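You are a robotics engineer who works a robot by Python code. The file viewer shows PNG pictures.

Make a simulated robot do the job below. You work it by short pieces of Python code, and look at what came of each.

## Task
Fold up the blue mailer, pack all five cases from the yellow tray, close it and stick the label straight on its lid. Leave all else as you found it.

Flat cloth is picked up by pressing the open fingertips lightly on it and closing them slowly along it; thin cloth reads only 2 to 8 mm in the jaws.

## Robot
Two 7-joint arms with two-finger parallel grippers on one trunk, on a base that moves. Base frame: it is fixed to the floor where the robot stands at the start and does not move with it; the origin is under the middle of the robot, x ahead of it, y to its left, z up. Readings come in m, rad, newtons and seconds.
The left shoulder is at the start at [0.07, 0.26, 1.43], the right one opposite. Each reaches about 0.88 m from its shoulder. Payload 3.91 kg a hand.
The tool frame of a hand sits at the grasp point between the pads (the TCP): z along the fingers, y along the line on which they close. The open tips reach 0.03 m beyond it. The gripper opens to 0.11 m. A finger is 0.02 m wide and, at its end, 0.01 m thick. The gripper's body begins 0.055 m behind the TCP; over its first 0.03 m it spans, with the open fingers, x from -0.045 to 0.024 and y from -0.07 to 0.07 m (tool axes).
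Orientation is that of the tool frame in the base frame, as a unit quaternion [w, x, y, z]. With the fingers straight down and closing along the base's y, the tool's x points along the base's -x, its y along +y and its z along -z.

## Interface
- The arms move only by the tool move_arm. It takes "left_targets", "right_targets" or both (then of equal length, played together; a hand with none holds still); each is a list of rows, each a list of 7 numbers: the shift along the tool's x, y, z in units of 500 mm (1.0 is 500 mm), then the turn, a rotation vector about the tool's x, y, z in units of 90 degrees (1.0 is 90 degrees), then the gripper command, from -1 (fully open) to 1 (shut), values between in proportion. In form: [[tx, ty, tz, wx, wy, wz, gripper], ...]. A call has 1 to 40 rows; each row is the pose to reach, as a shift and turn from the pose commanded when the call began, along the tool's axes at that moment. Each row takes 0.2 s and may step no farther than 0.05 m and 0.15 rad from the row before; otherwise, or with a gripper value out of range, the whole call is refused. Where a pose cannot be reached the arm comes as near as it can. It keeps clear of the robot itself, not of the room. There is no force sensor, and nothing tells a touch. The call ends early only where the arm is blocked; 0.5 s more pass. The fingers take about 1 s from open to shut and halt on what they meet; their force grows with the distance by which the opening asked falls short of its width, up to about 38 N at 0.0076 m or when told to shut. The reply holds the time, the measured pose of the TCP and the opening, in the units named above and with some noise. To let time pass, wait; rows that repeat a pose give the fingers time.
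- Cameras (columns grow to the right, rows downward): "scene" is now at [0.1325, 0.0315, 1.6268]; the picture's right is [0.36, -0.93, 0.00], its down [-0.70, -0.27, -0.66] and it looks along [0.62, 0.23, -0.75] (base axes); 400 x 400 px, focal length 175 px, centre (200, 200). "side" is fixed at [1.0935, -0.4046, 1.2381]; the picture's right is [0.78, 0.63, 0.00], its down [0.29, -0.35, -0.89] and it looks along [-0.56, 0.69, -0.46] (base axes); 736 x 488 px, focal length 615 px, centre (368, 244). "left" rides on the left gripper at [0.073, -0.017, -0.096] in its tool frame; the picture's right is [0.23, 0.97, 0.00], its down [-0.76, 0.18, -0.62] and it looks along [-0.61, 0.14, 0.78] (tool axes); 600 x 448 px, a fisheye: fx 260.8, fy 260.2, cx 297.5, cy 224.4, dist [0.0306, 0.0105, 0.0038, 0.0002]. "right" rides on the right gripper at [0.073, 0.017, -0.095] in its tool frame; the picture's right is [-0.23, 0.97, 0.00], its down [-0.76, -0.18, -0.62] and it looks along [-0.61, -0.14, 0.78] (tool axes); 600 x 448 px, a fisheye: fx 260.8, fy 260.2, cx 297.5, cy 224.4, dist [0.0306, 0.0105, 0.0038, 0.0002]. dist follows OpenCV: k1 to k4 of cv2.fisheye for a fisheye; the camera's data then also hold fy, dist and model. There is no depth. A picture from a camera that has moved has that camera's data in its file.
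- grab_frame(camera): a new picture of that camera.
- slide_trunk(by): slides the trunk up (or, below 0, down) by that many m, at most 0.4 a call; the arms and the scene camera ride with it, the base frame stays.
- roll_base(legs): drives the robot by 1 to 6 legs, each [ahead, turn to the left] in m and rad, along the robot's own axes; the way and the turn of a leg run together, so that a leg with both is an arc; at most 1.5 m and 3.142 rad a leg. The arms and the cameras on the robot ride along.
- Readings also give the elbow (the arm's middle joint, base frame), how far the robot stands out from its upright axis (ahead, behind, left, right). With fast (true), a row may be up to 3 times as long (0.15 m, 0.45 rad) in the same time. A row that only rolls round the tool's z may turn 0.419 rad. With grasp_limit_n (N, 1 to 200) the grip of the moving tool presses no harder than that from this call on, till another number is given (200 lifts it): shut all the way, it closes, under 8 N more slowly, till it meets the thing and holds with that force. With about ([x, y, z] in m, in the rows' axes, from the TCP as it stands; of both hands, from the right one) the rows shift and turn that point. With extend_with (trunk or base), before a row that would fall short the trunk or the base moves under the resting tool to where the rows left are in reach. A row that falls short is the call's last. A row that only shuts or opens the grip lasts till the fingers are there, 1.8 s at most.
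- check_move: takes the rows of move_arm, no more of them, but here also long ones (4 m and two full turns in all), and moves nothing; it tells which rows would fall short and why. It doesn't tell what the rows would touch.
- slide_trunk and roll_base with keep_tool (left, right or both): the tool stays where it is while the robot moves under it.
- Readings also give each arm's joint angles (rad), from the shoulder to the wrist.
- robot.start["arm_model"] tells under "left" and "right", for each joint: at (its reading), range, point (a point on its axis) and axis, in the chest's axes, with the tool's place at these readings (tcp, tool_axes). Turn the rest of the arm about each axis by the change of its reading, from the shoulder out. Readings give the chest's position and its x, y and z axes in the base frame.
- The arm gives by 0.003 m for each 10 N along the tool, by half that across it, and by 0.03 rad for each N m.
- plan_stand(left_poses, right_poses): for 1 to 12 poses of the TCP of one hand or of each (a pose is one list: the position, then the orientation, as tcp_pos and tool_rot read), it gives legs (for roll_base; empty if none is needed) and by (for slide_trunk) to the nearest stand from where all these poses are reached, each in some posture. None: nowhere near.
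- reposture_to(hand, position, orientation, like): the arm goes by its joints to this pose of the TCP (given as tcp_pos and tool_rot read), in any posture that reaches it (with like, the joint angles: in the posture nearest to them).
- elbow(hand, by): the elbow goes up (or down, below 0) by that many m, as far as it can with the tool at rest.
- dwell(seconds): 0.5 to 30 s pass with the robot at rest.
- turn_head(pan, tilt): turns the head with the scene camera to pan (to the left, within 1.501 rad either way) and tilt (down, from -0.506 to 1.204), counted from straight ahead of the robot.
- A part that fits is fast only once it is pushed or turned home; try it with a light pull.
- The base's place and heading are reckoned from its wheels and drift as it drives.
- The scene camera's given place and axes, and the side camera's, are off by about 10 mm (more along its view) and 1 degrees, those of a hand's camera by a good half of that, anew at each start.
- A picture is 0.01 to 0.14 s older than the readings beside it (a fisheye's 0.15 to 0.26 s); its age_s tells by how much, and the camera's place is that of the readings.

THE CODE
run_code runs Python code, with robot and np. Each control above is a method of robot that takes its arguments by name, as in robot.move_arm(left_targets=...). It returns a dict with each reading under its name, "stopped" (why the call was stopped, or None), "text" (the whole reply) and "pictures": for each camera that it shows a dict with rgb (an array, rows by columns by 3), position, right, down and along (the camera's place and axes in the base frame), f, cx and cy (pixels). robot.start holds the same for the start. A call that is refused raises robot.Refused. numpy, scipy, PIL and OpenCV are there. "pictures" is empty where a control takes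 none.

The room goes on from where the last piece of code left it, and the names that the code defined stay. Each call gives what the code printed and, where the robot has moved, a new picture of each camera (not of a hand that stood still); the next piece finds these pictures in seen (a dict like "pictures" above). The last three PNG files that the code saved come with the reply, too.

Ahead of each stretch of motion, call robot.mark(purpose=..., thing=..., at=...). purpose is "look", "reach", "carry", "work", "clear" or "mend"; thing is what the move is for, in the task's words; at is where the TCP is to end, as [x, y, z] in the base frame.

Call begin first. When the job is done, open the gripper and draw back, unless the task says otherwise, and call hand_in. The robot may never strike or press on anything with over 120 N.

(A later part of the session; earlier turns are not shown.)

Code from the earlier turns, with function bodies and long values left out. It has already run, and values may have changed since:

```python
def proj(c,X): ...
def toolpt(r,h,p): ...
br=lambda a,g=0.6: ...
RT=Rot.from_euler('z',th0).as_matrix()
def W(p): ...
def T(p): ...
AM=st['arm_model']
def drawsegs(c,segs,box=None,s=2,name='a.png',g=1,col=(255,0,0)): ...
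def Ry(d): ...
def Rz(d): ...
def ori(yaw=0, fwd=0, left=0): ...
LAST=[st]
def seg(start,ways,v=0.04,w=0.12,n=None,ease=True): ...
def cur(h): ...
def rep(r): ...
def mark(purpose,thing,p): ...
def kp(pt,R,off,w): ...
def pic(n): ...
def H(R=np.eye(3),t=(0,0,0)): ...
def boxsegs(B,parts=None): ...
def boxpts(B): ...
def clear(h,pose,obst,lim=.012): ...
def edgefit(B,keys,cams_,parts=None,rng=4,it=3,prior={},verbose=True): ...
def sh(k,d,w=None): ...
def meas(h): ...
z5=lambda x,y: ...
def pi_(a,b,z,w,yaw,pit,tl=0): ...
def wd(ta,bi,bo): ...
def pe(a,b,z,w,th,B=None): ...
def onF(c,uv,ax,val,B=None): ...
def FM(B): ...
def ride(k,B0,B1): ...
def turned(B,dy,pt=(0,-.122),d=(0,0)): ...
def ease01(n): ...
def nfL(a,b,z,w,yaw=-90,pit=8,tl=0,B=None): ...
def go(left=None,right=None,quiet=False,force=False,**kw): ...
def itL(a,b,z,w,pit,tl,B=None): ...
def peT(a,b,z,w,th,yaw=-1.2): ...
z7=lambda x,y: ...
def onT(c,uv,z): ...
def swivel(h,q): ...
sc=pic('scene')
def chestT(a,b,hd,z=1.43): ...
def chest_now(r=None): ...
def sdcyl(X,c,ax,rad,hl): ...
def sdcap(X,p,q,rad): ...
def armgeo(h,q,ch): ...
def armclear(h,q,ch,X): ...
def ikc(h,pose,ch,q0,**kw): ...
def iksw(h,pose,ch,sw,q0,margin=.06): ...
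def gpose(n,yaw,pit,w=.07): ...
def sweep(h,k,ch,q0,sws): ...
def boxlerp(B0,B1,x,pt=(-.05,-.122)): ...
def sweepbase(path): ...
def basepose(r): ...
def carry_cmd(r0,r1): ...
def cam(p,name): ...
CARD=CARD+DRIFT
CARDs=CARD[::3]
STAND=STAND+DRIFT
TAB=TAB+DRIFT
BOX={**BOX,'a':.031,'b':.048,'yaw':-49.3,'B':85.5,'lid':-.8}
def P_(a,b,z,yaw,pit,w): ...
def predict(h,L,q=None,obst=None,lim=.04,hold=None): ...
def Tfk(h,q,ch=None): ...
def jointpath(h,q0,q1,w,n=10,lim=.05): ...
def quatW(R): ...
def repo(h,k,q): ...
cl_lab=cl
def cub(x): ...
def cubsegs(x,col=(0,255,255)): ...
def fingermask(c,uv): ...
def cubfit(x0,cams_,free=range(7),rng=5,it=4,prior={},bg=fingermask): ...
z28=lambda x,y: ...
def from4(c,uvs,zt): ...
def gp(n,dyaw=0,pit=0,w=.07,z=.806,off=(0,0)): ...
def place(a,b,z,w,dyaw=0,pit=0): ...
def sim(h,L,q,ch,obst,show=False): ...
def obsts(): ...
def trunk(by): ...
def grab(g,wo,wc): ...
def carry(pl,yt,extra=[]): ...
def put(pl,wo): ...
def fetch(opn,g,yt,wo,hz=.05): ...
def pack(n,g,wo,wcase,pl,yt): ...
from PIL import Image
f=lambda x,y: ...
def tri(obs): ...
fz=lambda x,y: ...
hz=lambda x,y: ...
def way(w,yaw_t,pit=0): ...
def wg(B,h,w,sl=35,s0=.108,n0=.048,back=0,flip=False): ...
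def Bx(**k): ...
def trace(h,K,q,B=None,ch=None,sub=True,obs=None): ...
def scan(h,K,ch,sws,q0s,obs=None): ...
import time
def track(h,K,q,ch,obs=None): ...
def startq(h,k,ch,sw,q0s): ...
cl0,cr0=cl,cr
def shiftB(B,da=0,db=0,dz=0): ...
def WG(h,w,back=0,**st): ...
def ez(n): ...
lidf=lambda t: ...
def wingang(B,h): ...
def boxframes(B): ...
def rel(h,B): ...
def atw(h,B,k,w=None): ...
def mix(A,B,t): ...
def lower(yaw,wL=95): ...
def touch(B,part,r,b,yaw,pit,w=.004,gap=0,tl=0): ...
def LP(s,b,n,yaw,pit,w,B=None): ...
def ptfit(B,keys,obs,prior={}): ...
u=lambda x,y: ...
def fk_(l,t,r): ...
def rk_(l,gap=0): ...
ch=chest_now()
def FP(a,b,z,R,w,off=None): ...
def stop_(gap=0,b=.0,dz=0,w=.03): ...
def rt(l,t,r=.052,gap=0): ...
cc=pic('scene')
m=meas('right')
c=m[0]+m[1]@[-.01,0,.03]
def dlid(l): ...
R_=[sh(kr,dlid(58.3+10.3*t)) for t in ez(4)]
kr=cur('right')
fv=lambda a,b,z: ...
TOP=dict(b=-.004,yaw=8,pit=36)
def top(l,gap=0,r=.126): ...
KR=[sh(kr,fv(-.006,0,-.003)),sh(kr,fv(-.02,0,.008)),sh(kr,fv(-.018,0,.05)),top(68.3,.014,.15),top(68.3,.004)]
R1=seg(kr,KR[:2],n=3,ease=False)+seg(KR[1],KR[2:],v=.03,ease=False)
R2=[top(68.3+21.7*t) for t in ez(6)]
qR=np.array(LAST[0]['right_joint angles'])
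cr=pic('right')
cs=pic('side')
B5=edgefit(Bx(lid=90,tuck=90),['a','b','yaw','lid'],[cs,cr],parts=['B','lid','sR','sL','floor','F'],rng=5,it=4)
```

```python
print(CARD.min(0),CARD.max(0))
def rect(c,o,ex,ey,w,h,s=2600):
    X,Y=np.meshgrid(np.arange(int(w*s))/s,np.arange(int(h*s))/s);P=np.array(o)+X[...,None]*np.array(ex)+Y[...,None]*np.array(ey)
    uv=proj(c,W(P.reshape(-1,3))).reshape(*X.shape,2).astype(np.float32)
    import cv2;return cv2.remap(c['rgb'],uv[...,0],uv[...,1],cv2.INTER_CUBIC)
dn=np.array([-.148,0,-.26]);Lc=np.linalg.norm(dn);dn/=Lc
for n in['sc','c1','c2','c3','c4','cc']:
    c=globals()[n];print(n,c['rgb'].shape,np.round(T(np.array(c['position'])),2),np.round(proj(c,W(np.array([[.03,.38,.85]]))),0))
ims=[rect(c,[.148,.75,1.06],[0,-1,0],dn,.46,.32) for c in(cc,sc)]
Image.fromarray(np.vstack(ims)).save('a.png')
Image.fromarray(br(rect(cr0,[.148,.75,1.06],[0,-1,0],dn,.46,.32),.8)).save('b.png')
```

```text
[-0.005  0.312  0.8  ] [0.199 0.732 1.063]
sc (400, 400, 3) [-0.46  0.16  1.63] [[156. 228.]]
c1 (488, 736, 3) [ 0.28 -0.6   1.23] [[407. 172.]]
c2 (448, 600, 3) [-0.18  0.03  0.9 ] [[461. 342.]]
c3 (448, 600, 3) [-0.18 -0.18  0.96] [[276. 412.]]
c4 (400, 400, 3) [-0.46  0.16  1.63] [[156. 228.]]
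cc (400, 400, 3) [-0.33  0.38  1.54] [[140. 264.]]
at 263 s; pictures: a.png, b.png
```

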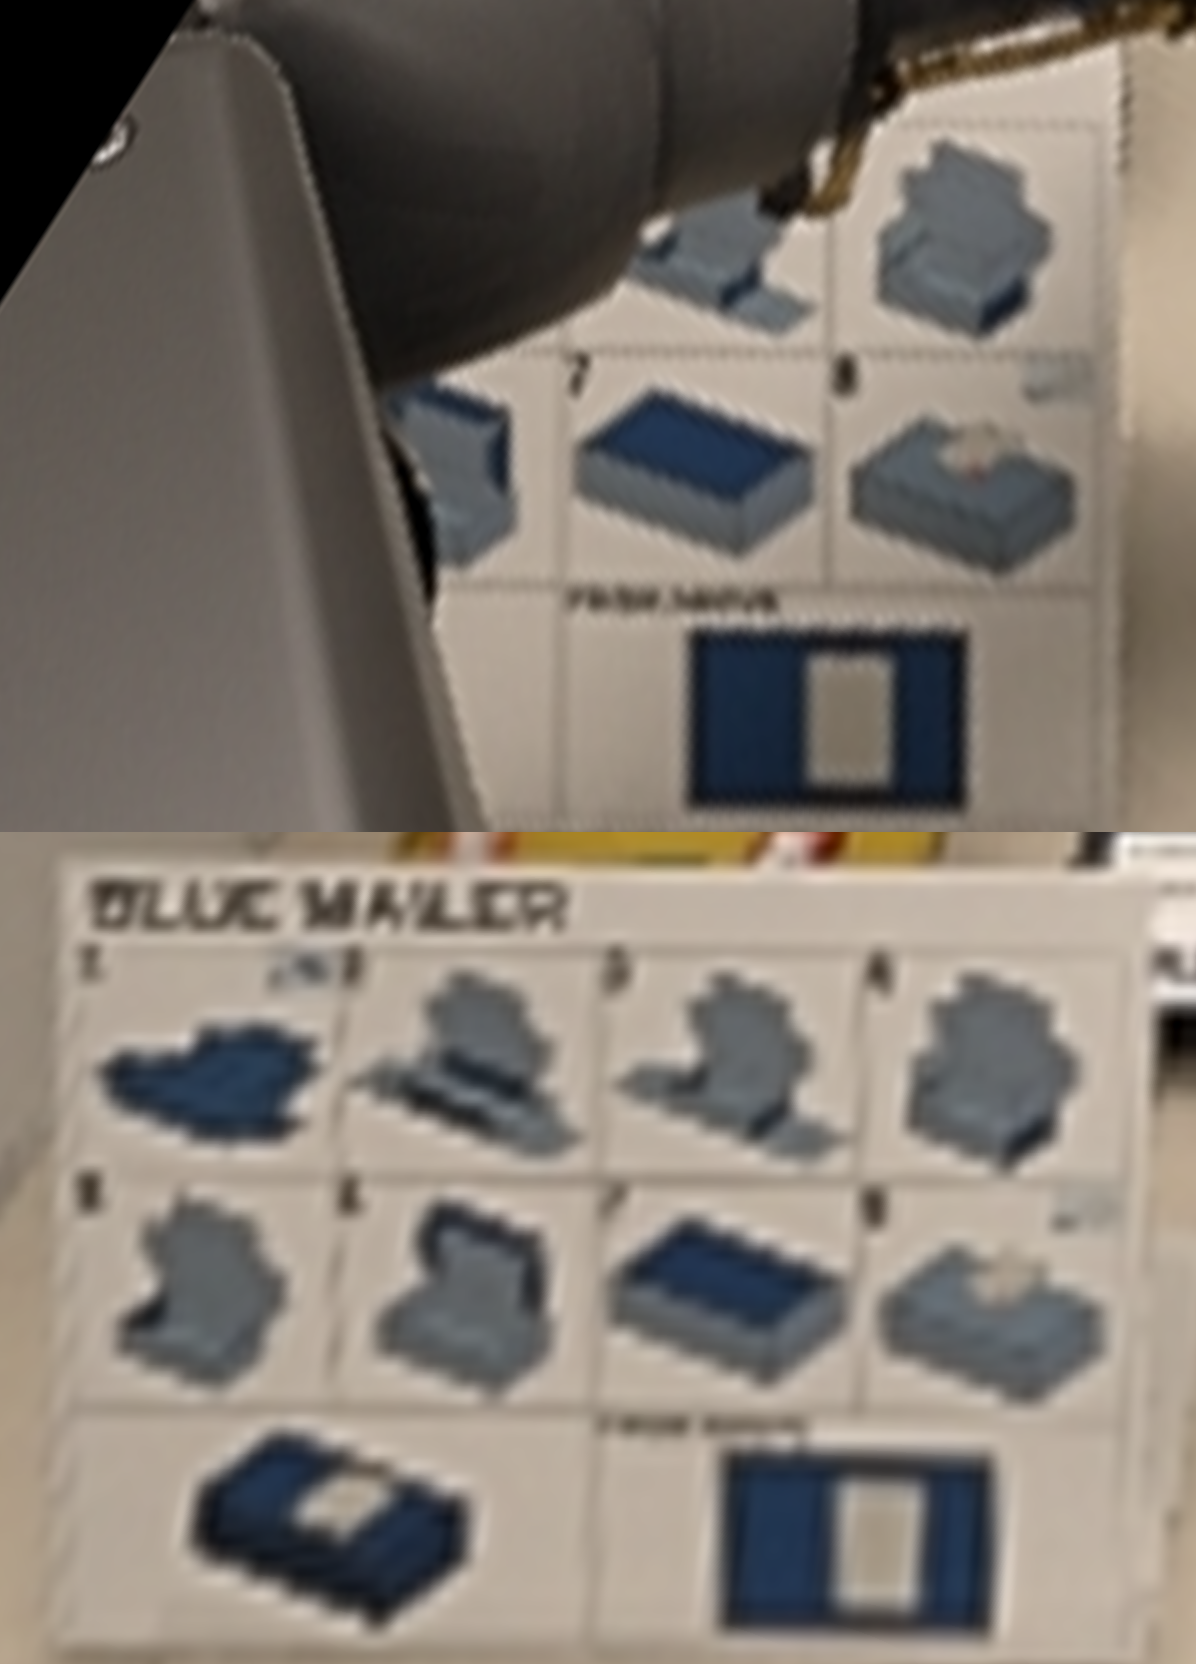

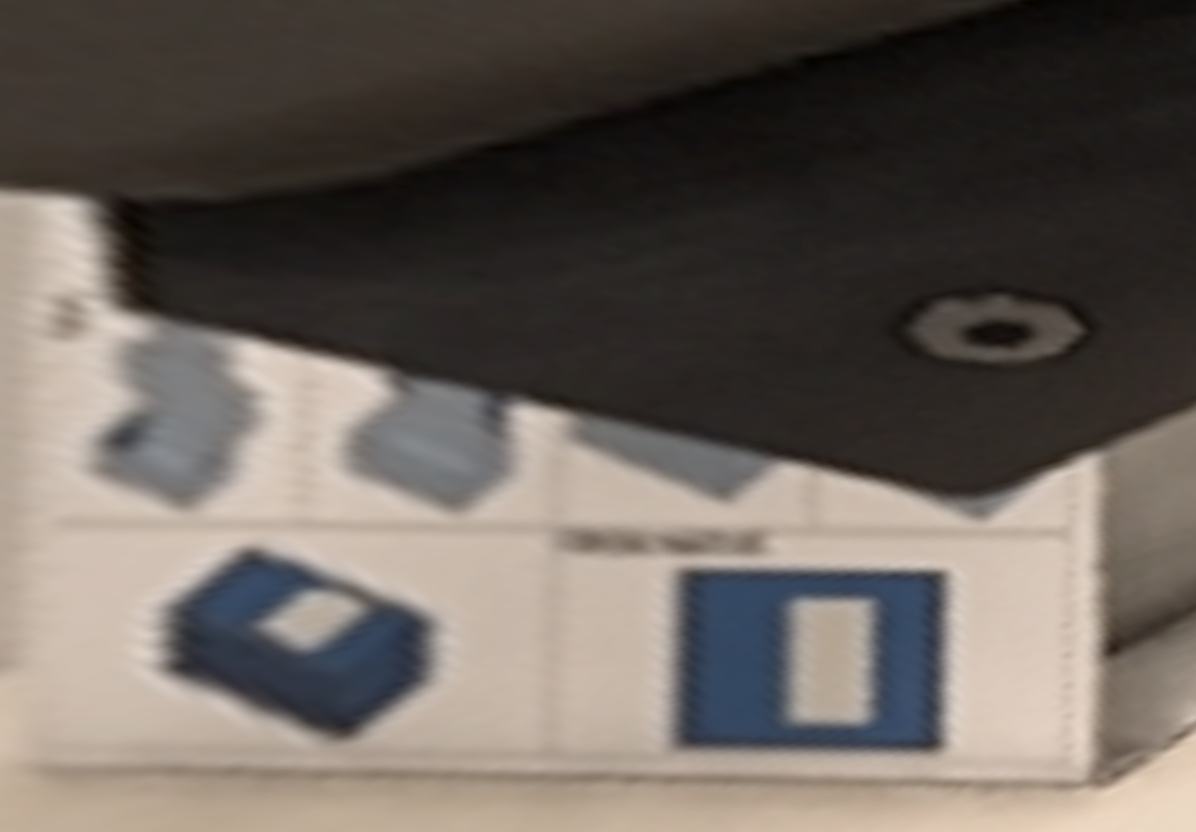

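```python
hz=lambda x,y:np.array([x/2.5-.3,y/2.5-.3]);sz=lambda x,y:np.array([520+x/9-.44,155+y/9-.44])
for nm,u1,u2 in[('near right',hz(450,143),sz(177,336)),('near left',hz(753,109),sz(207,180)),('far left',hz(764,504),sz(884,243))]:
    print(nm,np.round(onT(cl_lab,u1,.8685),4),np.round(onT(cs,u2,.8685),4),tri([(cl_lab,u1),(cs,u2)]))
print('bar',[np.round(onT(cl_lab,hz(*p),.866),4) for p in[(425,239),(802,204),(430,265),(804,233)]]);print(STAND.min(0),STAND.max(0),TAB.min(0),TAB.max(0))
LAB=np.array([.3155,.356,.8685])   # centre; long axis along a
def lg(M,beta,al,cam=-1,x=-.040,y=-.022,w=.002,back=0):
    # M: label frame (x to far end); grip plane tilted by al about the label's width axis; cam=-1: camera to the right
    z=np.array([np.cos(np.radians(beta)),np.sin(np.radians(beta)),0]);xx=cam*np.array([-z[1],z[0],0]);R=M[:3,:3]@Ry(al)@np.c_[xx,np.cross(z,xx),z]
    return kp((M@[x,y,0,1])[:3],R,[0,0,.026+back],w)
M0=H(np.eye(3),LAB);M1=FM(BOX)@H(np.eye(3),(.0,-.02,.0785+.016))
BOXP=np.concatenate([v[::2] for k,v in boxpts(BOX).items() if k in('lid','sL','sR','F','B')])
def scan2(h,k,ch,sws,q0s,X):
    o=[];rg=AM[h]['range']
    for sw in sws:
        best=None
        for q0 in q0s:
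            q,e=iksw(h,k,ch,sw,np.array(q0),margin=.03)
            if e<1e-3 and abs(swivel(h,q)[0]-sw)<8: best=q;break
        if best is not None:
            d=armclear(h,best,ch,X);o.append('sw%d q4 %.1f w(%.1f,%.1f,%.1f) m%.2f %s%.0f'%(sw,*best[3:],np.minimum(best-rg[:,0],rg[:,1]-best).min(),d[1],d[0]*1000))
    return o
X=np.concatenate([CARDs,TAB,BOXP]);c0=chest_now()[0]
qsR=[[.8,0,-1,.8,.5,0,-1],[.8,0,-1,.8,.5,0,2],[.5,.3,-.3,1.2,0,-.8,0]];qsL=[[.8,.3,-1,1.5,.5,0,-1],[.8,.3,-1,1.5,.5,0,2],[.3,.3,-.3,1.6,0,-.8,0]]
t0=time.time()
for beta in(25,45):
    k=lg(M0,beta,12);print('beta',beta,clear('right',k,{'card':CARD,'tab':TAB,'box':BOXP,'stand':STAND},.03))
    print(' R -33',scan2('right',k,chestT(*c0[:2],-33,1.24),[-120,-90,-60,-30,0],qsR,X))
    print(' R -20',scan2('right',k,chestT(*c0[:2],-20,1.30),[-120,-90,-60,-30,0],qsR,X))
    print(' L -62',scan2('left',k,chestT(*c0[:2],-62,1.345),[-60,-30,0,30,60,90,120],qsL,X))
    print(' L -45',scan2('left',k,chestT(*c0[:2],-45,1.345),[-60,-30,0,30,60,90,120],qsL,X))
print(time.time()-t0)
```

```text
near right [0.257  0.309  0.8685] [0.2595 0.3168 0.8685] (array([0.2583, 0.3102, 0.8712]), [array([0.4, 2. ]), array([-0.9, -0.1])])
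near left [0.2563 0.3872 0.8685] [0.259  0.3936 0.8685] (array([0.2577, 0.3872, 0.8709]), [array([0.1, 2.3]), array([-1. , -0.1])])
far left [0.3749 0.3887 0.8685] [0.3747 0.3967 0.8685] (array([0.3736, 0.3887, 0.8712]), [array([0.1, 0.5]), array([-0.3,  0.1])])
bar [array([0.2823, 0.2954, 0.866 ]), array([0.2814, 0.3995, 0.866 ]), array([0.29  , 0.2953, 0.866 ]), array([0.2893, 0.4001, 0.866 ])]
[0.292 0.293 0.8  ] [0.401 0.41  0.869] [-0.15  -0.463  0.8  ] [0.498 0.873 0.8  ]
beta 25 ['card:body 25', 'card:neck 28', 'card:wrist 11', 'tab:body 24', 'stand:f+ 10', 'stand:f- 8']
 R -33 ['sw-90 q4 0.5 w(0.4,0.0,0.2) m0.11 j620', 'sw-60 q4 0.6 w(0.1,0.2,-0.6) m0.16 j614', 'sw-30 q4 0.6 w(-0.3,0.1,-1.3) m0.08 j610']
 R -20 ['sw-120 q4 0.7 w(0.7,-0.3,0.4) m0.03 j610', 'sw-90 q4 0.7 w(0.5,-0.1,0.0) m0.39 j626', 'sw-60 q4 0.8 w(0.2,0.1,-0.6) m0.43 j614', 'sw-30 q4 0.8 w(-0.2,0.1,-1.2) m0.34 j67', 'sw0 q4 0.7 w(-0.5,-0.1,-1.7) m0.16 j616']
 L -62 ['sw-60 q4 1.3 w(0.7,0.4,1.2) m0.03 j610', 'sw-30 q4 1.1 w(1.3,0.1,1.6) m0.16 j615']
 L -45 []
beta 45 ['tab:body 19', 'tab:body2 26', 'box:wrist -19', 'stand:f+ 9', 'stand:f- 8', 'stand:F+ 25', 'stand:F- 25']
 R -33 []
 R -20 []
 L -62 []
 L -45 []
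11.55617642402649
at 263 s; pictures: none, as the robot has not moved
```

```python
ims=[pic('side')['rgb'].astype(float) for _ in range(8)];av=np.mean(ims,0);ca=dict(cs);ca['rgb']=av.astype(np.uint8)
def st(im,lo,hi): return np.clip((im.astype(float)-lo)/(hi-lo)*255,0,255).astype(np.uint8)
A=rect(ca,[.24,.42,.8695],[1,0,0],[0,-1,0],.17,.13,7000);Bq=rect(cl_lab,[.24,.42,.8695],[1,0,0],[0,-1,0],.17,.13,7000)
Image.fromarray(np.vstack([st(A,190,255),st(Bq,190,255)])).save('a.png')
Image.fromarray(br(av.astype(np.uint8),.6)).crop((530,165,650,260)).resize((1320,1045),Image.BICUBIC).save('b.png')
print(np.round(av[186:190,541:622:4].mean(0)).astype(int).tolist())
```

```text
[[252, 251, 246], [248, 248, 243], [185, 178, 175], [173, 166, 163], [182, 176, 174], [159, 152, 148], [216, 210, 208], [248, 244, 237], [249, 244, 236], [249, 243, 236], [249, 242, 234], [225, 218, 210], [196, 187, 179], [249, 241, 234], [248, 239, 231], [248, 238, 231], [248, 238, 230], [172, 163, 156], [249, 240, 232], [250, 243, 236], [67, 65, 66]]
at 263 s; pictures: a.png, b.png
```

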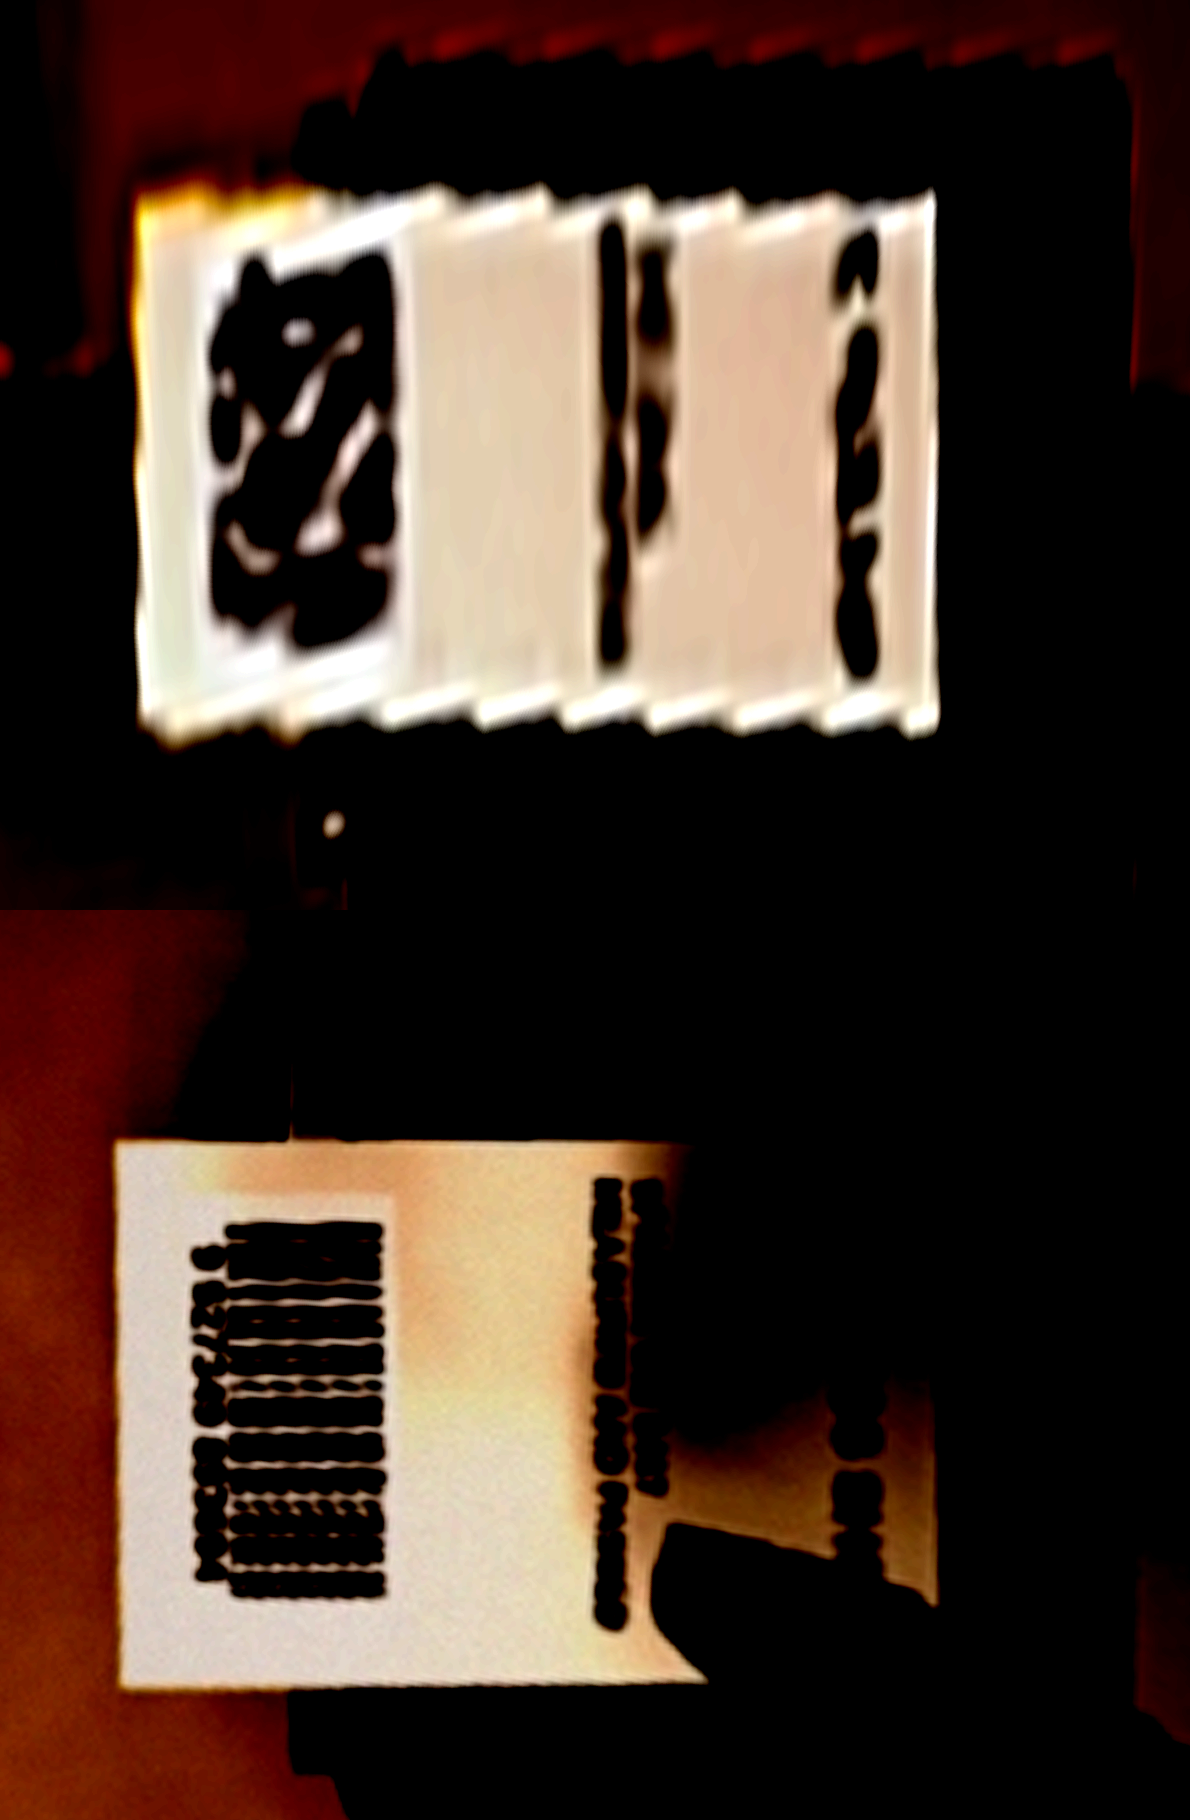

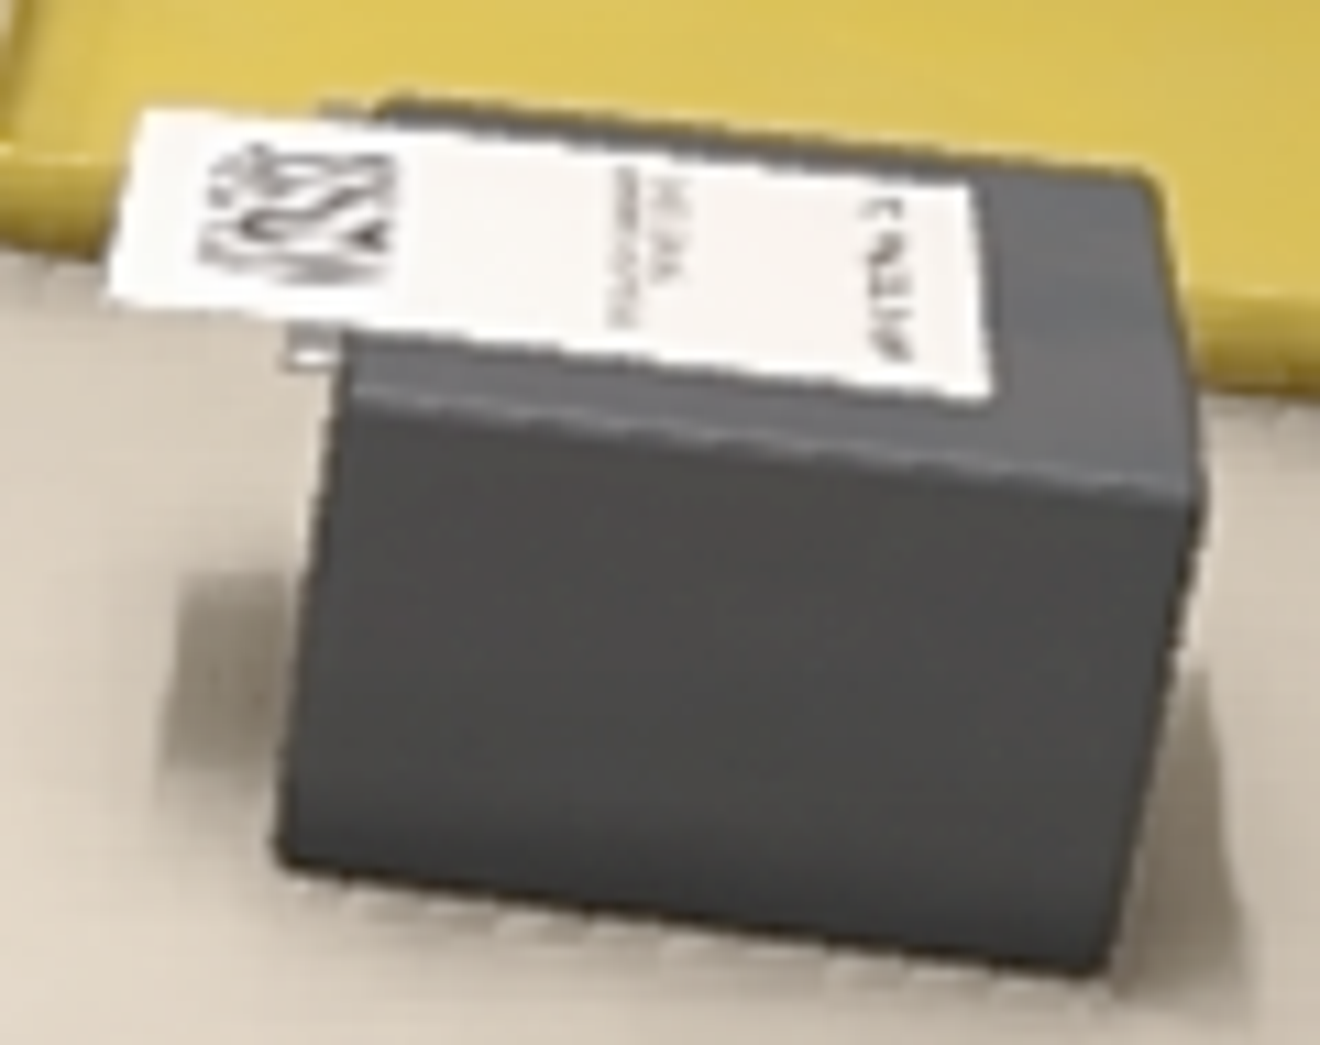

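```python
M0=H(Rz(.6),(.316,.3495,.8695))
def LM(a=0,b=-.02,z=.0785,B=None): return FM(B or BOX)@H(np.eye(3),(a,b,z))
qsL2=[[1.35,.2,-2,.7,-.7,0,.8],[1.3,.5,-1.8,1,-.8,-.5,2.4],[.9,.2,-1,1,0,-.5,1]]
t0=time.time()
for hd,z in((-33,1.25),(-27,1.25),(-27,1.30),(-20,1.28)):
    chh=chestT(*c0[:2],hd,z);print('---',hd,z)
    k=lg(M0,29,17,x=-.046)
    if hd==-33: print(clear('right',k,{'card':CARD,'tab':TAB,'box':BOXP,'stand':STAND},.035))
    print(' R pick',scan2('right',k,chh,[-100,-70,-40],qsR,X))
    k=lg(LM(z=.0785+.02),29,12,x=-.046)
    print(' R lay',scan2('right',k,chh,[-100,-70,-40],qsR,X))
    for pit in(35,45):
        k=touch(BOX,'lid',.05,-.02,-18,pit);print(' L press',pit,scan2('left',k,chh,[120,80,40],qsL2,X))
print(time.time()-t0)
```

```text
--- -33 1.25
['card:wrist 28', 'tab:body 31', 'box:wrist 25', 'stand:f+ 15', 'stand:f- 13']
 R pick ['sw-100 q4 0.4 w(0.5,0.1,0.5) m0.08 j620', 'sw-70 q4 0.6 w(-0.0,0.2,-0.4) m0.18 j636', 'sw-40 q4 0.4 w(-0.6,0.0,-1.5) m0.03 j623']
 R lay ['sw-70 q4 1.9 w(1.3,-0.8,-1.1) m0.12 j577', 'sw-40 q4 1.9 w(0.9,-0.6,-1.3) m0.55 j583']
 L press 35 ['sw120 q4 0.8 w(-0.7,-0.1,1.9) m0.13 el112', 'sw80 q4 0.7 w(-0.9,-0.5,1.3) m0.16 fore101', 'sw40 q4 0.8 w(-0.7,-0.9,0.8) m0.11 el80']
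 L press 45 ['sw120 q4 1.1 w(-0.4,-0.3,2.1) m0.22 el97', 'sw80 q4 1.0 w(-0.6,-0.5,1.4) m0.29 el66', 'sw40 q4 1.0 w(-0.6,-0.8,0.8) m0.21 el55']
--- -27 1.25
 R pick ['sw-100 q4 0.8 w(0.4,0.0,0.2) m0.32 j528', 'sw-70 q4 0.9 w(0.0,0.1,-0.4) m0.38 j535', 'sw-40 q4 0.8 w(-0.4,0.0,-1.0) m0.29 j627']
 R lay ['sw-70 q4 1.9 w(1.4,-0.7,-1.2) m0.03 j577', 'sw-40 q4 2.0 w(1.0,-0.6,-1.3) m0.50 j583']
 L press 35 []
 L press 45 ['sw120 q4 0.9 w(-0.4,-0.2,2.0) m0.06 j6103', 'sw80 q4 0.8 w(-0.6,-0.4,1.3) m0.12 fore94', 'sw40 q4 0.8 w(-0.5,-0.8,0.7) m0.07 j582']
--- -27 1.3
 R pick ['sw-70 q4 0.5 w(0.1,0.3,-0.3) m0.26 j639', 'sw-40 q4 0.4 w(-0.5,0.2,-1.4) m0.15 j620']
 R lay ['sw-70 q4 1.8 w(1.3,-0.7,-1.0) m0.12 j684', 'sw-40 q4 1.8 w(0.9,-0.5,-1.2) m0.56 j690']
 L press 35 []
 L press 45 ['sw120 q4 0.7 w(-0.4,-0.1,1.9) m0.03 j6103', 'sw80 q4 0.6 w(-0.5,-0.4,1.2) m0.07 j598', 'sw40 q4 0.7 w(-0.4,-0.6,0.6) m0.04 j585']
--- -20 1.28
 R pick ['sw-100 q4 0.9 w(0.5,-0.1,0.1) m0.46 j523', 'sw-70 q4 0.9 w(0.1,0.1,-0.4) m0.53 j534', 'sw-40 q4 0.9 w(-0.3,0.0,-1.0) m0.43 j527']
 R lay ['sw-70 q4 1.9 w(1.4,-0.6,-1.2) m0.03 j584', 'sw-40 q4 2.0 w(0.9,-0.5,-1.3) m0.52 j590']
 L press 35 []
 L press 45 []
7.832257986068726
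at 263 s; pictures: none, as the robot has not moved
```

```python
Rp=ori(-90,40,-8)
kl=cur('left');kr=cur('right')
KL=[sh(kl,fv(.008,0,.035)),FP(.065,.02,.215,Rp,.004)]
L=seg(kl,KL,v=.04,w=.12)
KR=[sh(kr,fv(-.003,0,.02)),FP(-.085,-.01,.135,Rz(20)@ori(0,50),.02)]
R_=[kr]*2+seg(kr,KR,n=len(L)-2)
qL=np.array(LAST[0]['left_joint angles']);qR=np.array(LAST[0]['right_joint angles']);OBS=obsts()
ql=sim('left',L,qL,chest_now(),OBS);qr=sim('right',R_,qR,chest_now(),OBS)
for hd,z in((-55,1.345),(-47,1.345),(-39,1.345),(-31,1.345),(-31,1.30),(-31,1.255)):
    chh=chestT(*c0[:2],hd,z);ql,e1=ikc('left',L[-1],chh,ql);qr,e2=ikc('right',R_[-1],chh,qr)
    print(hd,z,'%.4f %.4f'%(e1,e2),np.round(ql,1),np.round(qr,1),round(swivel('left',ql)[0]),round(swivel('right',qr)[0]),armclear('left',ql,chh,CARDs))
print(L[-1][0],R_[-1][0])
```

```text
arm (np.float64(0.163), 'j6', [0.1, -0.08, 0.92]) err 0.0000 qmargin 0.55 sw 117 [ 1.6  0.6 -2.   1.6 -0.7 -0.6  1. ] ['box:f- 11']
arm (np.float64(0.163), 'j6', [0.01, 0.06, 0.91]) err 0.0000 qmargin 0.07 sw -69 [ 1.  -0.1 -1.6  1.4 -0.3 -1.2  1.6] ['box:f+ 5', 'box:f- 5']
-55 1.345 0.0000 0.0000 [ 1.6  0.4 -1.9  1.5 -0.7 -0.5  1. ] [ 0.9  0.  -1.5  1.6 -0.3 -1.3  1.7] 117 -68 (np.float64(0.19586800587777006), 'el')
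-47 1.345 0.0000 0.0000 [ 1.6  0.2 -1.9  1.3 -0.7 -0.4  0.9] [ 0.9  0.2 -1.5  1.7 -0.3 -1.4  1.7] 117 -68 (np.float64(0.19432990028096822), 'el')
-39 1.345 0.0000 0.0000 [ 1.5 -0.1 -1.9  1.  -0.7 -0.3  0.8] [ 0.9  0.3 -1.5  1.8 -0.3 -1.5  1.7] 119 -69 (np.float64(0.19664048500256784), 'el')
-31 1.345 0.0000 0.0000 [ 1.5 -0.3 -2.   0.7 -0.6 -0.1  0.7] [ 0.8  0.5 -1.4  1.9 -0.3 -1.5  1.8] 126 -71 (np.float64(0.20528571725239195), 'j6')
-31 1.3 0.0000 0.0000 [ 1.6 -0.3 -1.9  0.8 -0.7 -0.1  0.7] [ 0.7  0.5 -1.2  2.  -0.2 -1.6  1.5] 125 -59 (np.float64(0.19358666727110752), 'el')
-31 1.255 0.0000 0.0000 [ 1.7 -0.3 -1.9  0.8 -0.8 -0.1  0.8] [ 0.7  0.4 -1.   2.1 -0.1 -1.7  1.3] 126 -51 (np.float64(0.18167672052071593), 'el')
[ 0.0907 -0.0164  1.0408] [-0.0239  0.0921  0.9573]
at 263 s; pictures: none, as the robot has not moved
```

```python
KL=[sh(kl,fv(.008,0,.035)),FP(.055,.045,.215,Rp,.004)]
L=seg(kl,KL,v=.04,w=.12);R_=[kr]*2+seg(kr,KR,n=len(L)-2)
mark('clear','mailer',L[-1][0]);r=go(L,R_)
cr=pic('right');cs=pic('side');cl=pic('left');cc=pic('scene')
Image.fromarray(br(cs['rgb'],.6)).crop((210,190,480,380)).resize((1350,950),Image.LANCZOS).save('a.png')
Image.fromarray(br(cr['rgb'],.6)).resize((1200,896),Image.LANCZOS).save('b.png')
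Image.fromarray(br(cl['rgb'],.6)).resize((1200,896),Image.LANCZOS).save('c.png')
```

```text
t 265.4 stopped None chest z 1.3467
  left [0.1056 0.0047 1.0405] off mm [-1.2 -0.5 -0.3] deg [-0.2 -0.   0.2] w 0.0047 q [ 1.62  0.61 -2.01  1.68 -0.7  -0.57  1.04] el [0.17 0.34 1.35]
  right [-0.0255  0.0876  0.9541] off mm [-1.5 -4.4 -3.2] deg [-0.2  0.3 -1.1] w 0.0205 q [ 0.96 -0.1  -1.59  1.41 -0.33 -1.19  1.67] el [-0.41  0.06  1.13]
at 265 s; pictures: scene, right, left, side, a.png, b.png, c.png
```

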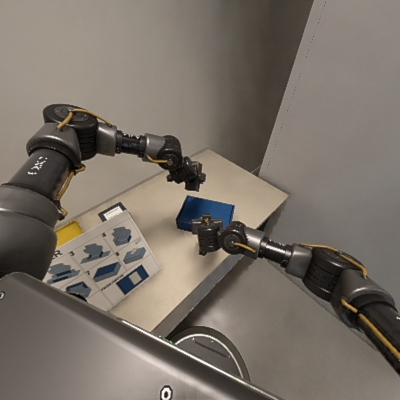

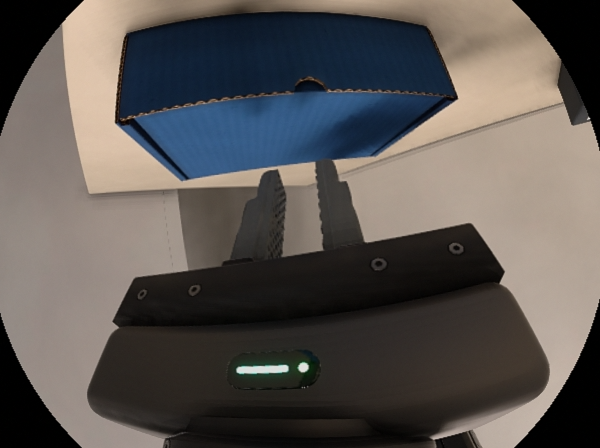

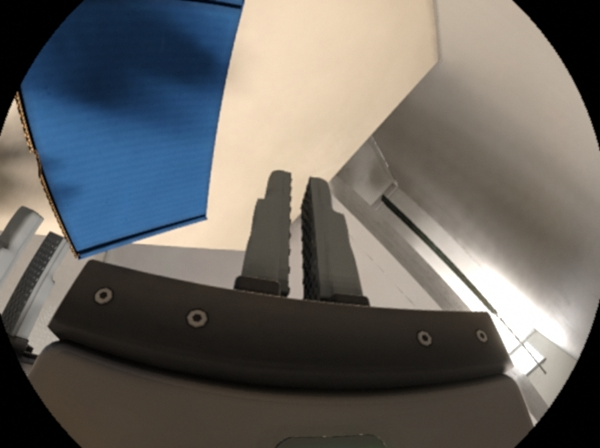

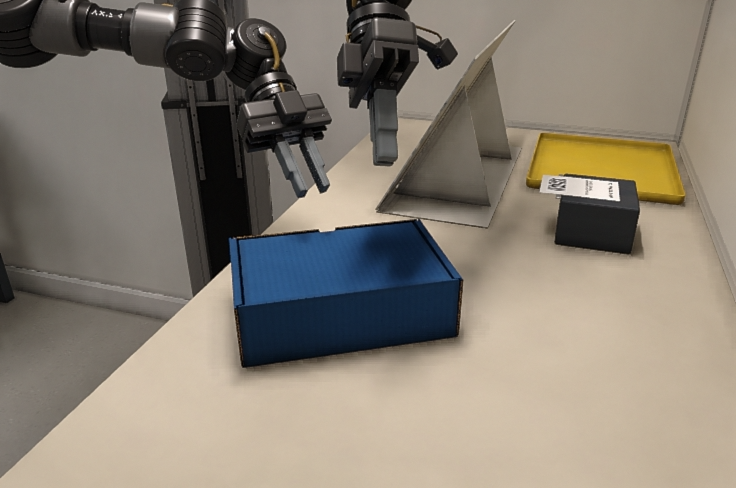

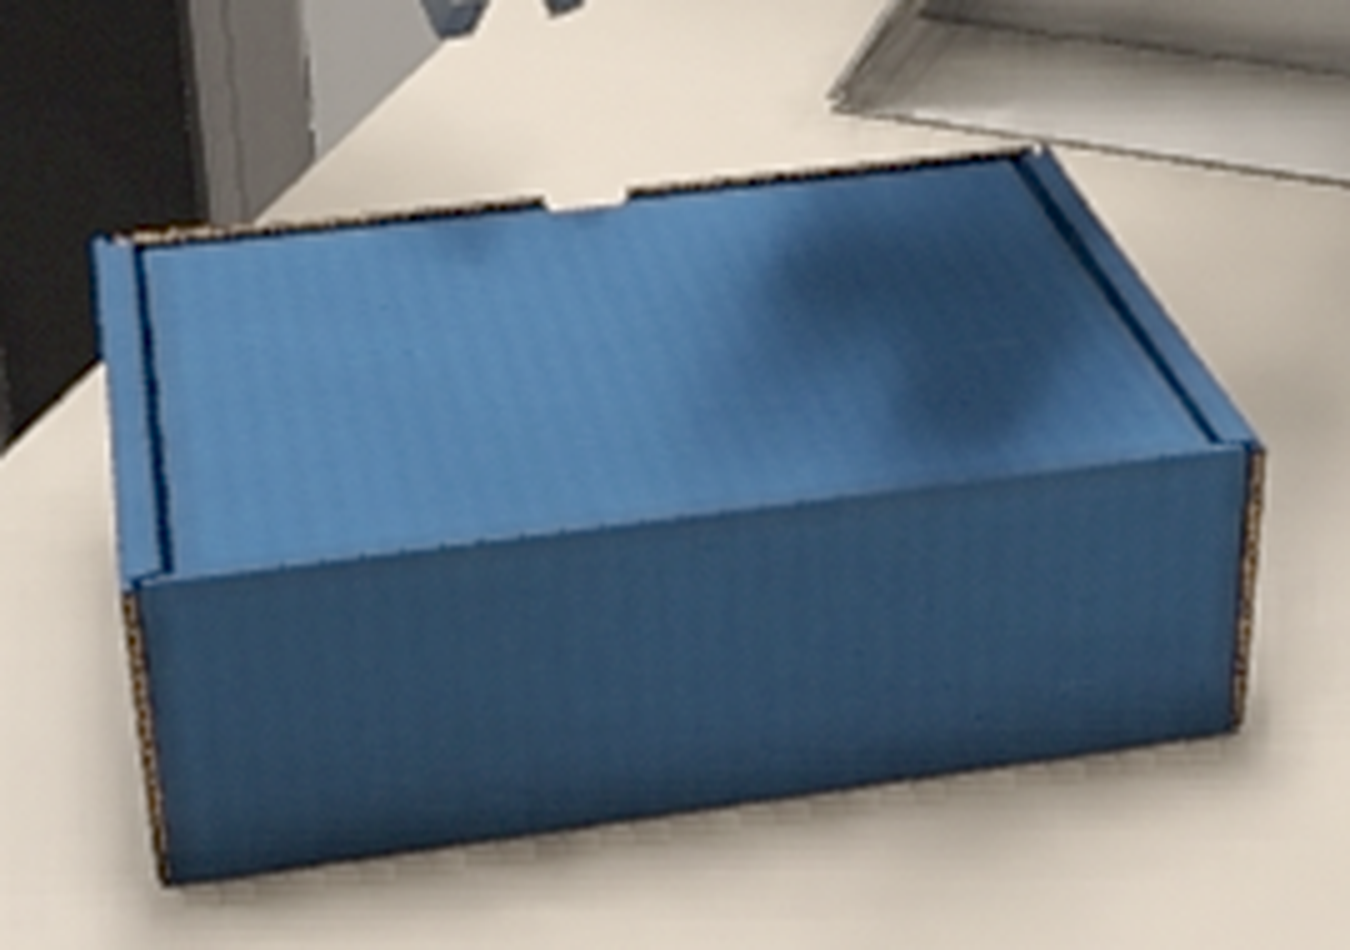

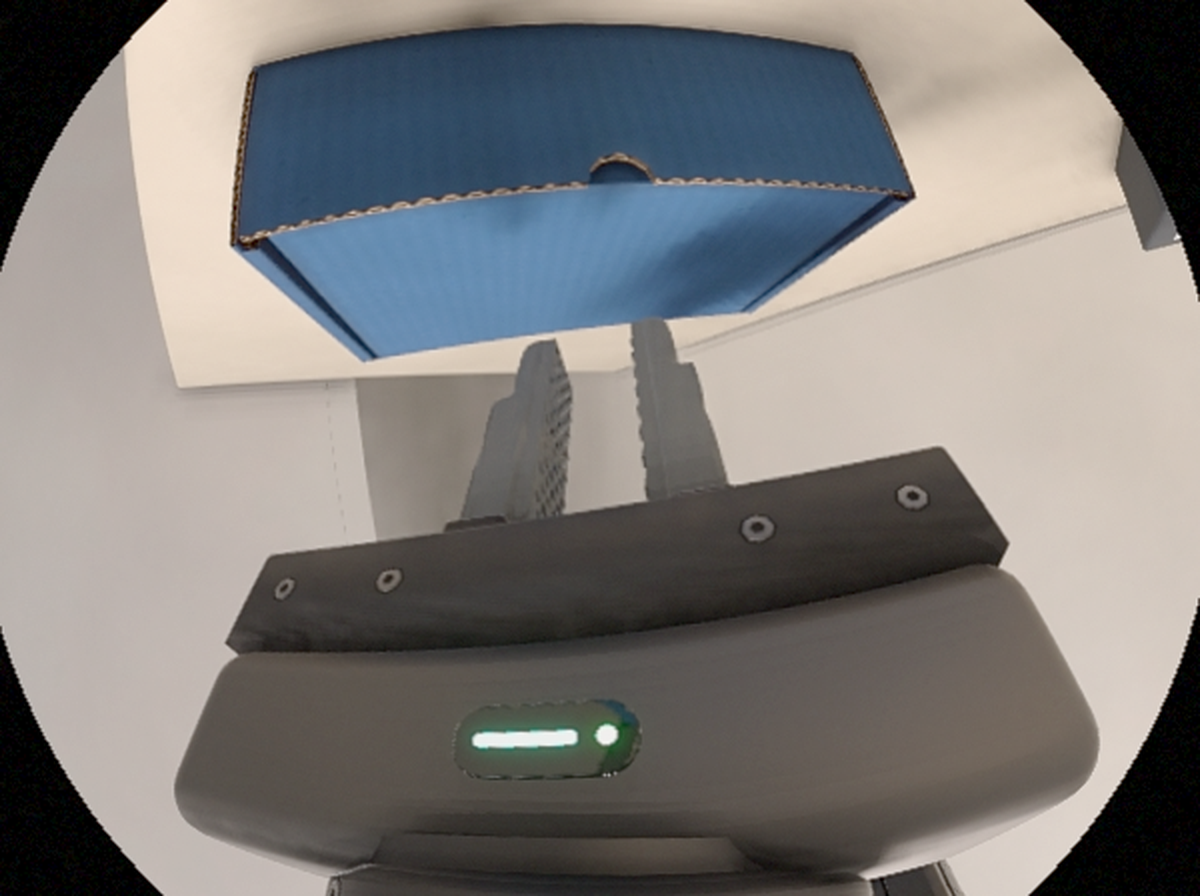

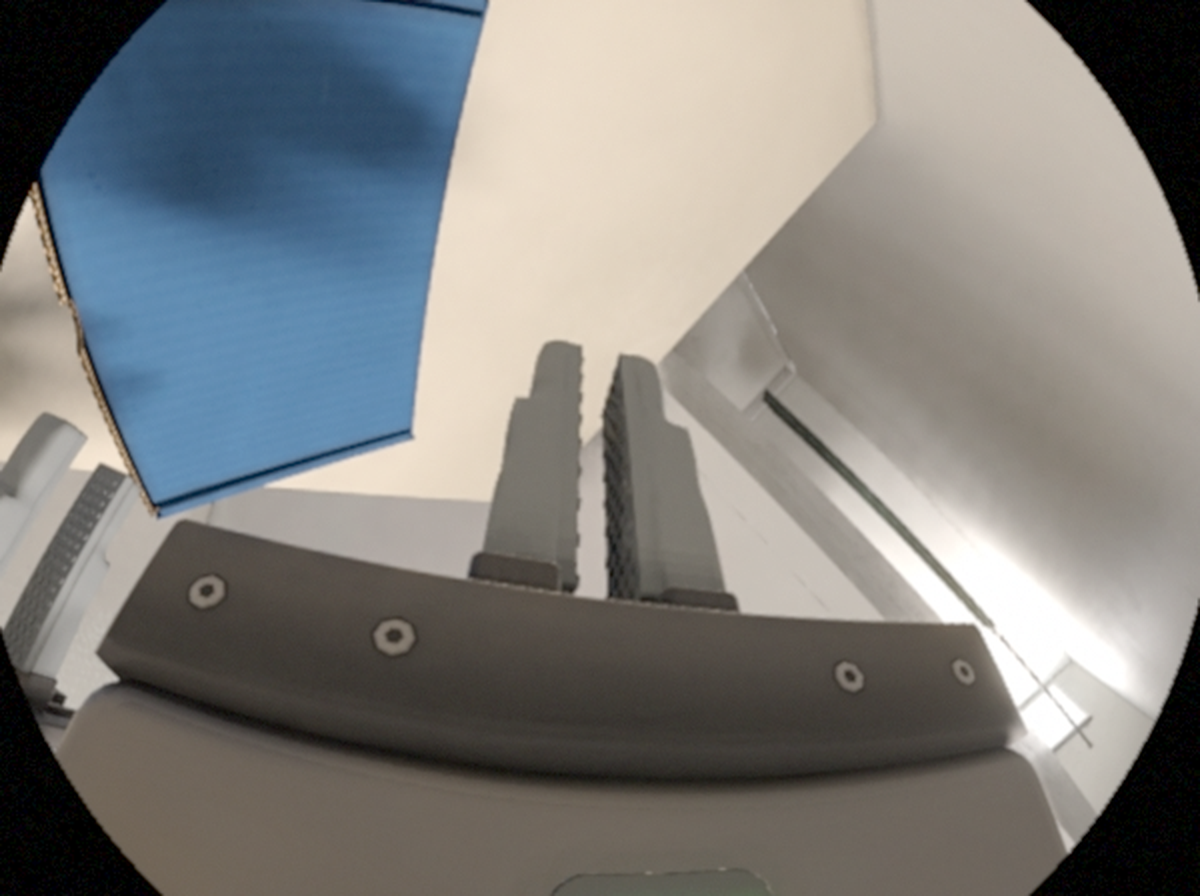

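```python
cs_pre=cs;r_pre=LAST[0];cr_pre=cr;cl_pre=cl
kpick=lg(M0,29,19,x=-.046,w=.024)
mark('reach','label',kpick[0])
r=robot.roll_base(legs=[[0,.535]],keep_tool='both');LAST[0]=r;rep(r);print(r['stopped'],basepose(r)[0],np.degrees(np.arctan2(*basepose(r)[1][[1,0],0])))
if not r['stopped']:
    r=robot.slide_trunk(by=-.09,keep_tool='both');LAST[0]=r;rep(r);print(r['stopped'])
print(r['text'])
```

```text
t 270.9 stopped None chest z 1.346
  left [0.1081 0.0078 1.0419] off mm [1.4 2.6 1.1] deg [0.2 0.2 0.6] w 0.0047 q [ 1.52 -0.2  -1.95  0.89 -0.63 -0.17  0.73] el [0.03 0.39 1.31]
  right [-0.0225  0.0893  0.9548] off mm [ 1.5 -2.8 -2.5] deg [ 0.   0.  -0.6] w 0.0205 q [ 0.83  0.49 -1.44  1.92 -0.26 -1.53  1.8 ] el [-0.35 -0.04  1.11]
None [-0.4243  0.4797  0.    ] -31.20992759114111
t 272.8 stopped None chest z 1.2578
  left [0.1084 0.0064 1.0422] off mm [1.6 1.2 1.4] deg [0.2 0.2 0.6] w 0.0047 q [ 1.67 -0.17 -1.86  0.99 -0.77 -0.13  0.8 ] el [0.04 0.4  1.29]
  right [-0.0242  0.0898  0.9566] off mm [-0.3 -2.2 -0.7] deg [ 0.   0.  -0.6] w 0.0205 q [ 0.64  0.41 -1.    2.09 -0.22 -1.72  1.35] el [-0.37 -0.    0.98]
None
t: 272.8
left_tcp_pos: [0.7151, 0.0969, 1.0422]
left_tool_rot: [0.333, 0.828, 0.442, 0.093]
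left_gripper_width: 0.0047
left_joint angles: [1.674, -0.169, -1.864, 0.986, -0.768, -0.131, 0.796]
left_elbow: [0.5136, 0.4375, 1.2874]
right_tcp_pos: [0.5614, 0.1269, 0.9566]
right_tool_rot: [0.417, 0.142, 0.895, -0.066]
right_gripper_width: 0.0205
right_joint angles: [0.637, 0.408, -0.997, 2.091, -0.22, -1.719, 1.354]
right_elbow: [0.2734, -0.0829, 0.9814]
trunk travel left (down, up): [-0.766, 0.174]
robot x, y, heading: [0.0477, 0.3464, -0.178]
stands out: [0.726, 0.284, 0.326, 0.462]
chest position: [0.0533, 0.3514, 1.2578]
chest axes: [[0.9837, -0.1797, -0.0002], [0.1797, 0.9837, 0.0002], [0.0002, -0.0002, 1.0]]
head pan, tilt: [0.365, 0.852]
at 273 s; pictures: scene, left, side
```

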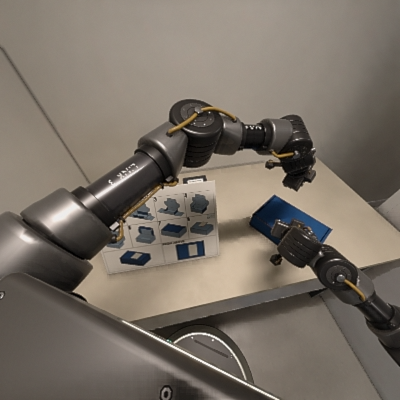

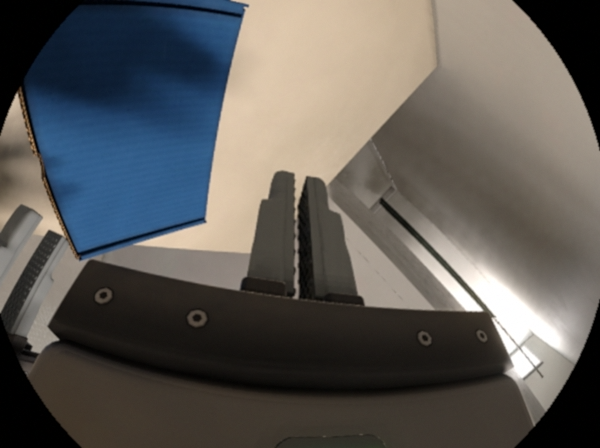

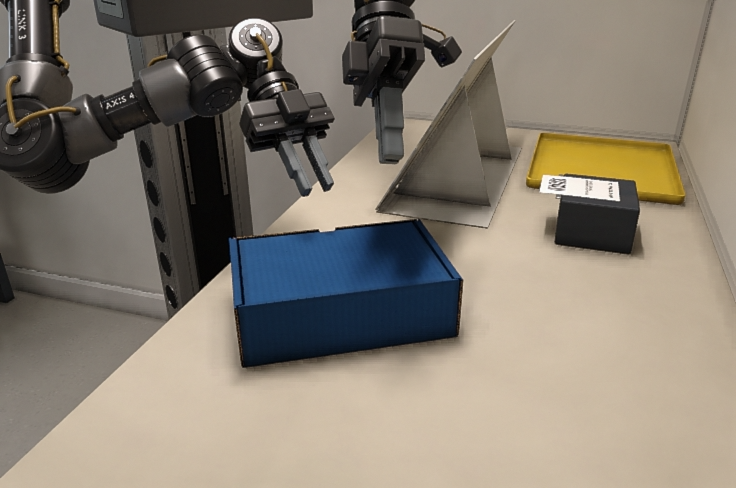

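```python
cr=pic('right');cl=pic('left');cs=pic('side')
PT=['sR','sL','floor','F','B']
res={}
for nm,c in(('Rpre',cr_pre),('Rnow',cr),('Lpre',cl_pre),('Lnow',cl),('side',cs)):
    print(nm,end=' ');res[nm]=edgefit(BOX,['a','b','yaw'],[c],parts=PT,rng=6,it=4)
for h in('left','right'):
    print(h,[np.round(proj(cs,toolpt(x,h,(0,0,.03))[None])[0],1) for x in(r_pre,LAST[0])])
import cv2
g0=cv2.cvtColor(cs_pre['rgb'],cv2.COLOR_RGB2GRAY);g1=cv2.cvtColor(cs['rgb'],cv2.COLOR_RGB2GRAY)
for nm,(x0,y0,x1,y1) in(('L',(372,95,402,150)),('R',(245,95,330,140))):
    m=cv2.matchTemplate(cv2.resize(g1[y0-12:y1+12,x0-12:x1+12],None,fx=4,fy=4),cv2.resize(g0[y0:y1,x0:x1],None,fx=4,fy=4),cv2.TM_CCOEFF_NORMED);print(nm,np.array(cv2.minMaxLoc(m)[3])/4-12)
print(np.round(RT.T@cs['right'],2),np.round(RT.T@cs['down'],2))
```

```text
Rpre {'a': 0.0489, 'b': 0.0134, 'yaw': -58.1588} n 222 med 0.37
Rnow {'a': 0.0456, 'b': 0.0114, 'yaw': -58.5211} n 223 med 0.37
Lpre {'a': 0.0453, 'b': 0.0143, 'yaw': -58.3704} n 100 med 0.5
Lnow {'a': 0.0409, 'b': 0.0097, 'yaw': -58.6001} n 102 med 0.38
side {'a': 0.0465, 'b': 0.0105, 'yaw': -58.86} n 246 med 0.38
left [array([386. , 159.6]), array([389.2, 157.8])]
right [array([313.8, 190.5]), array([315.4, 188. ])]
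L [ 5.75 -2.  ]
R [ 3. -1.]
[ 0.95  0.31 -0.01] [ 0.14 -0.44 -0.89]
at 273 s; pictures: none, as the robot has not moved
```

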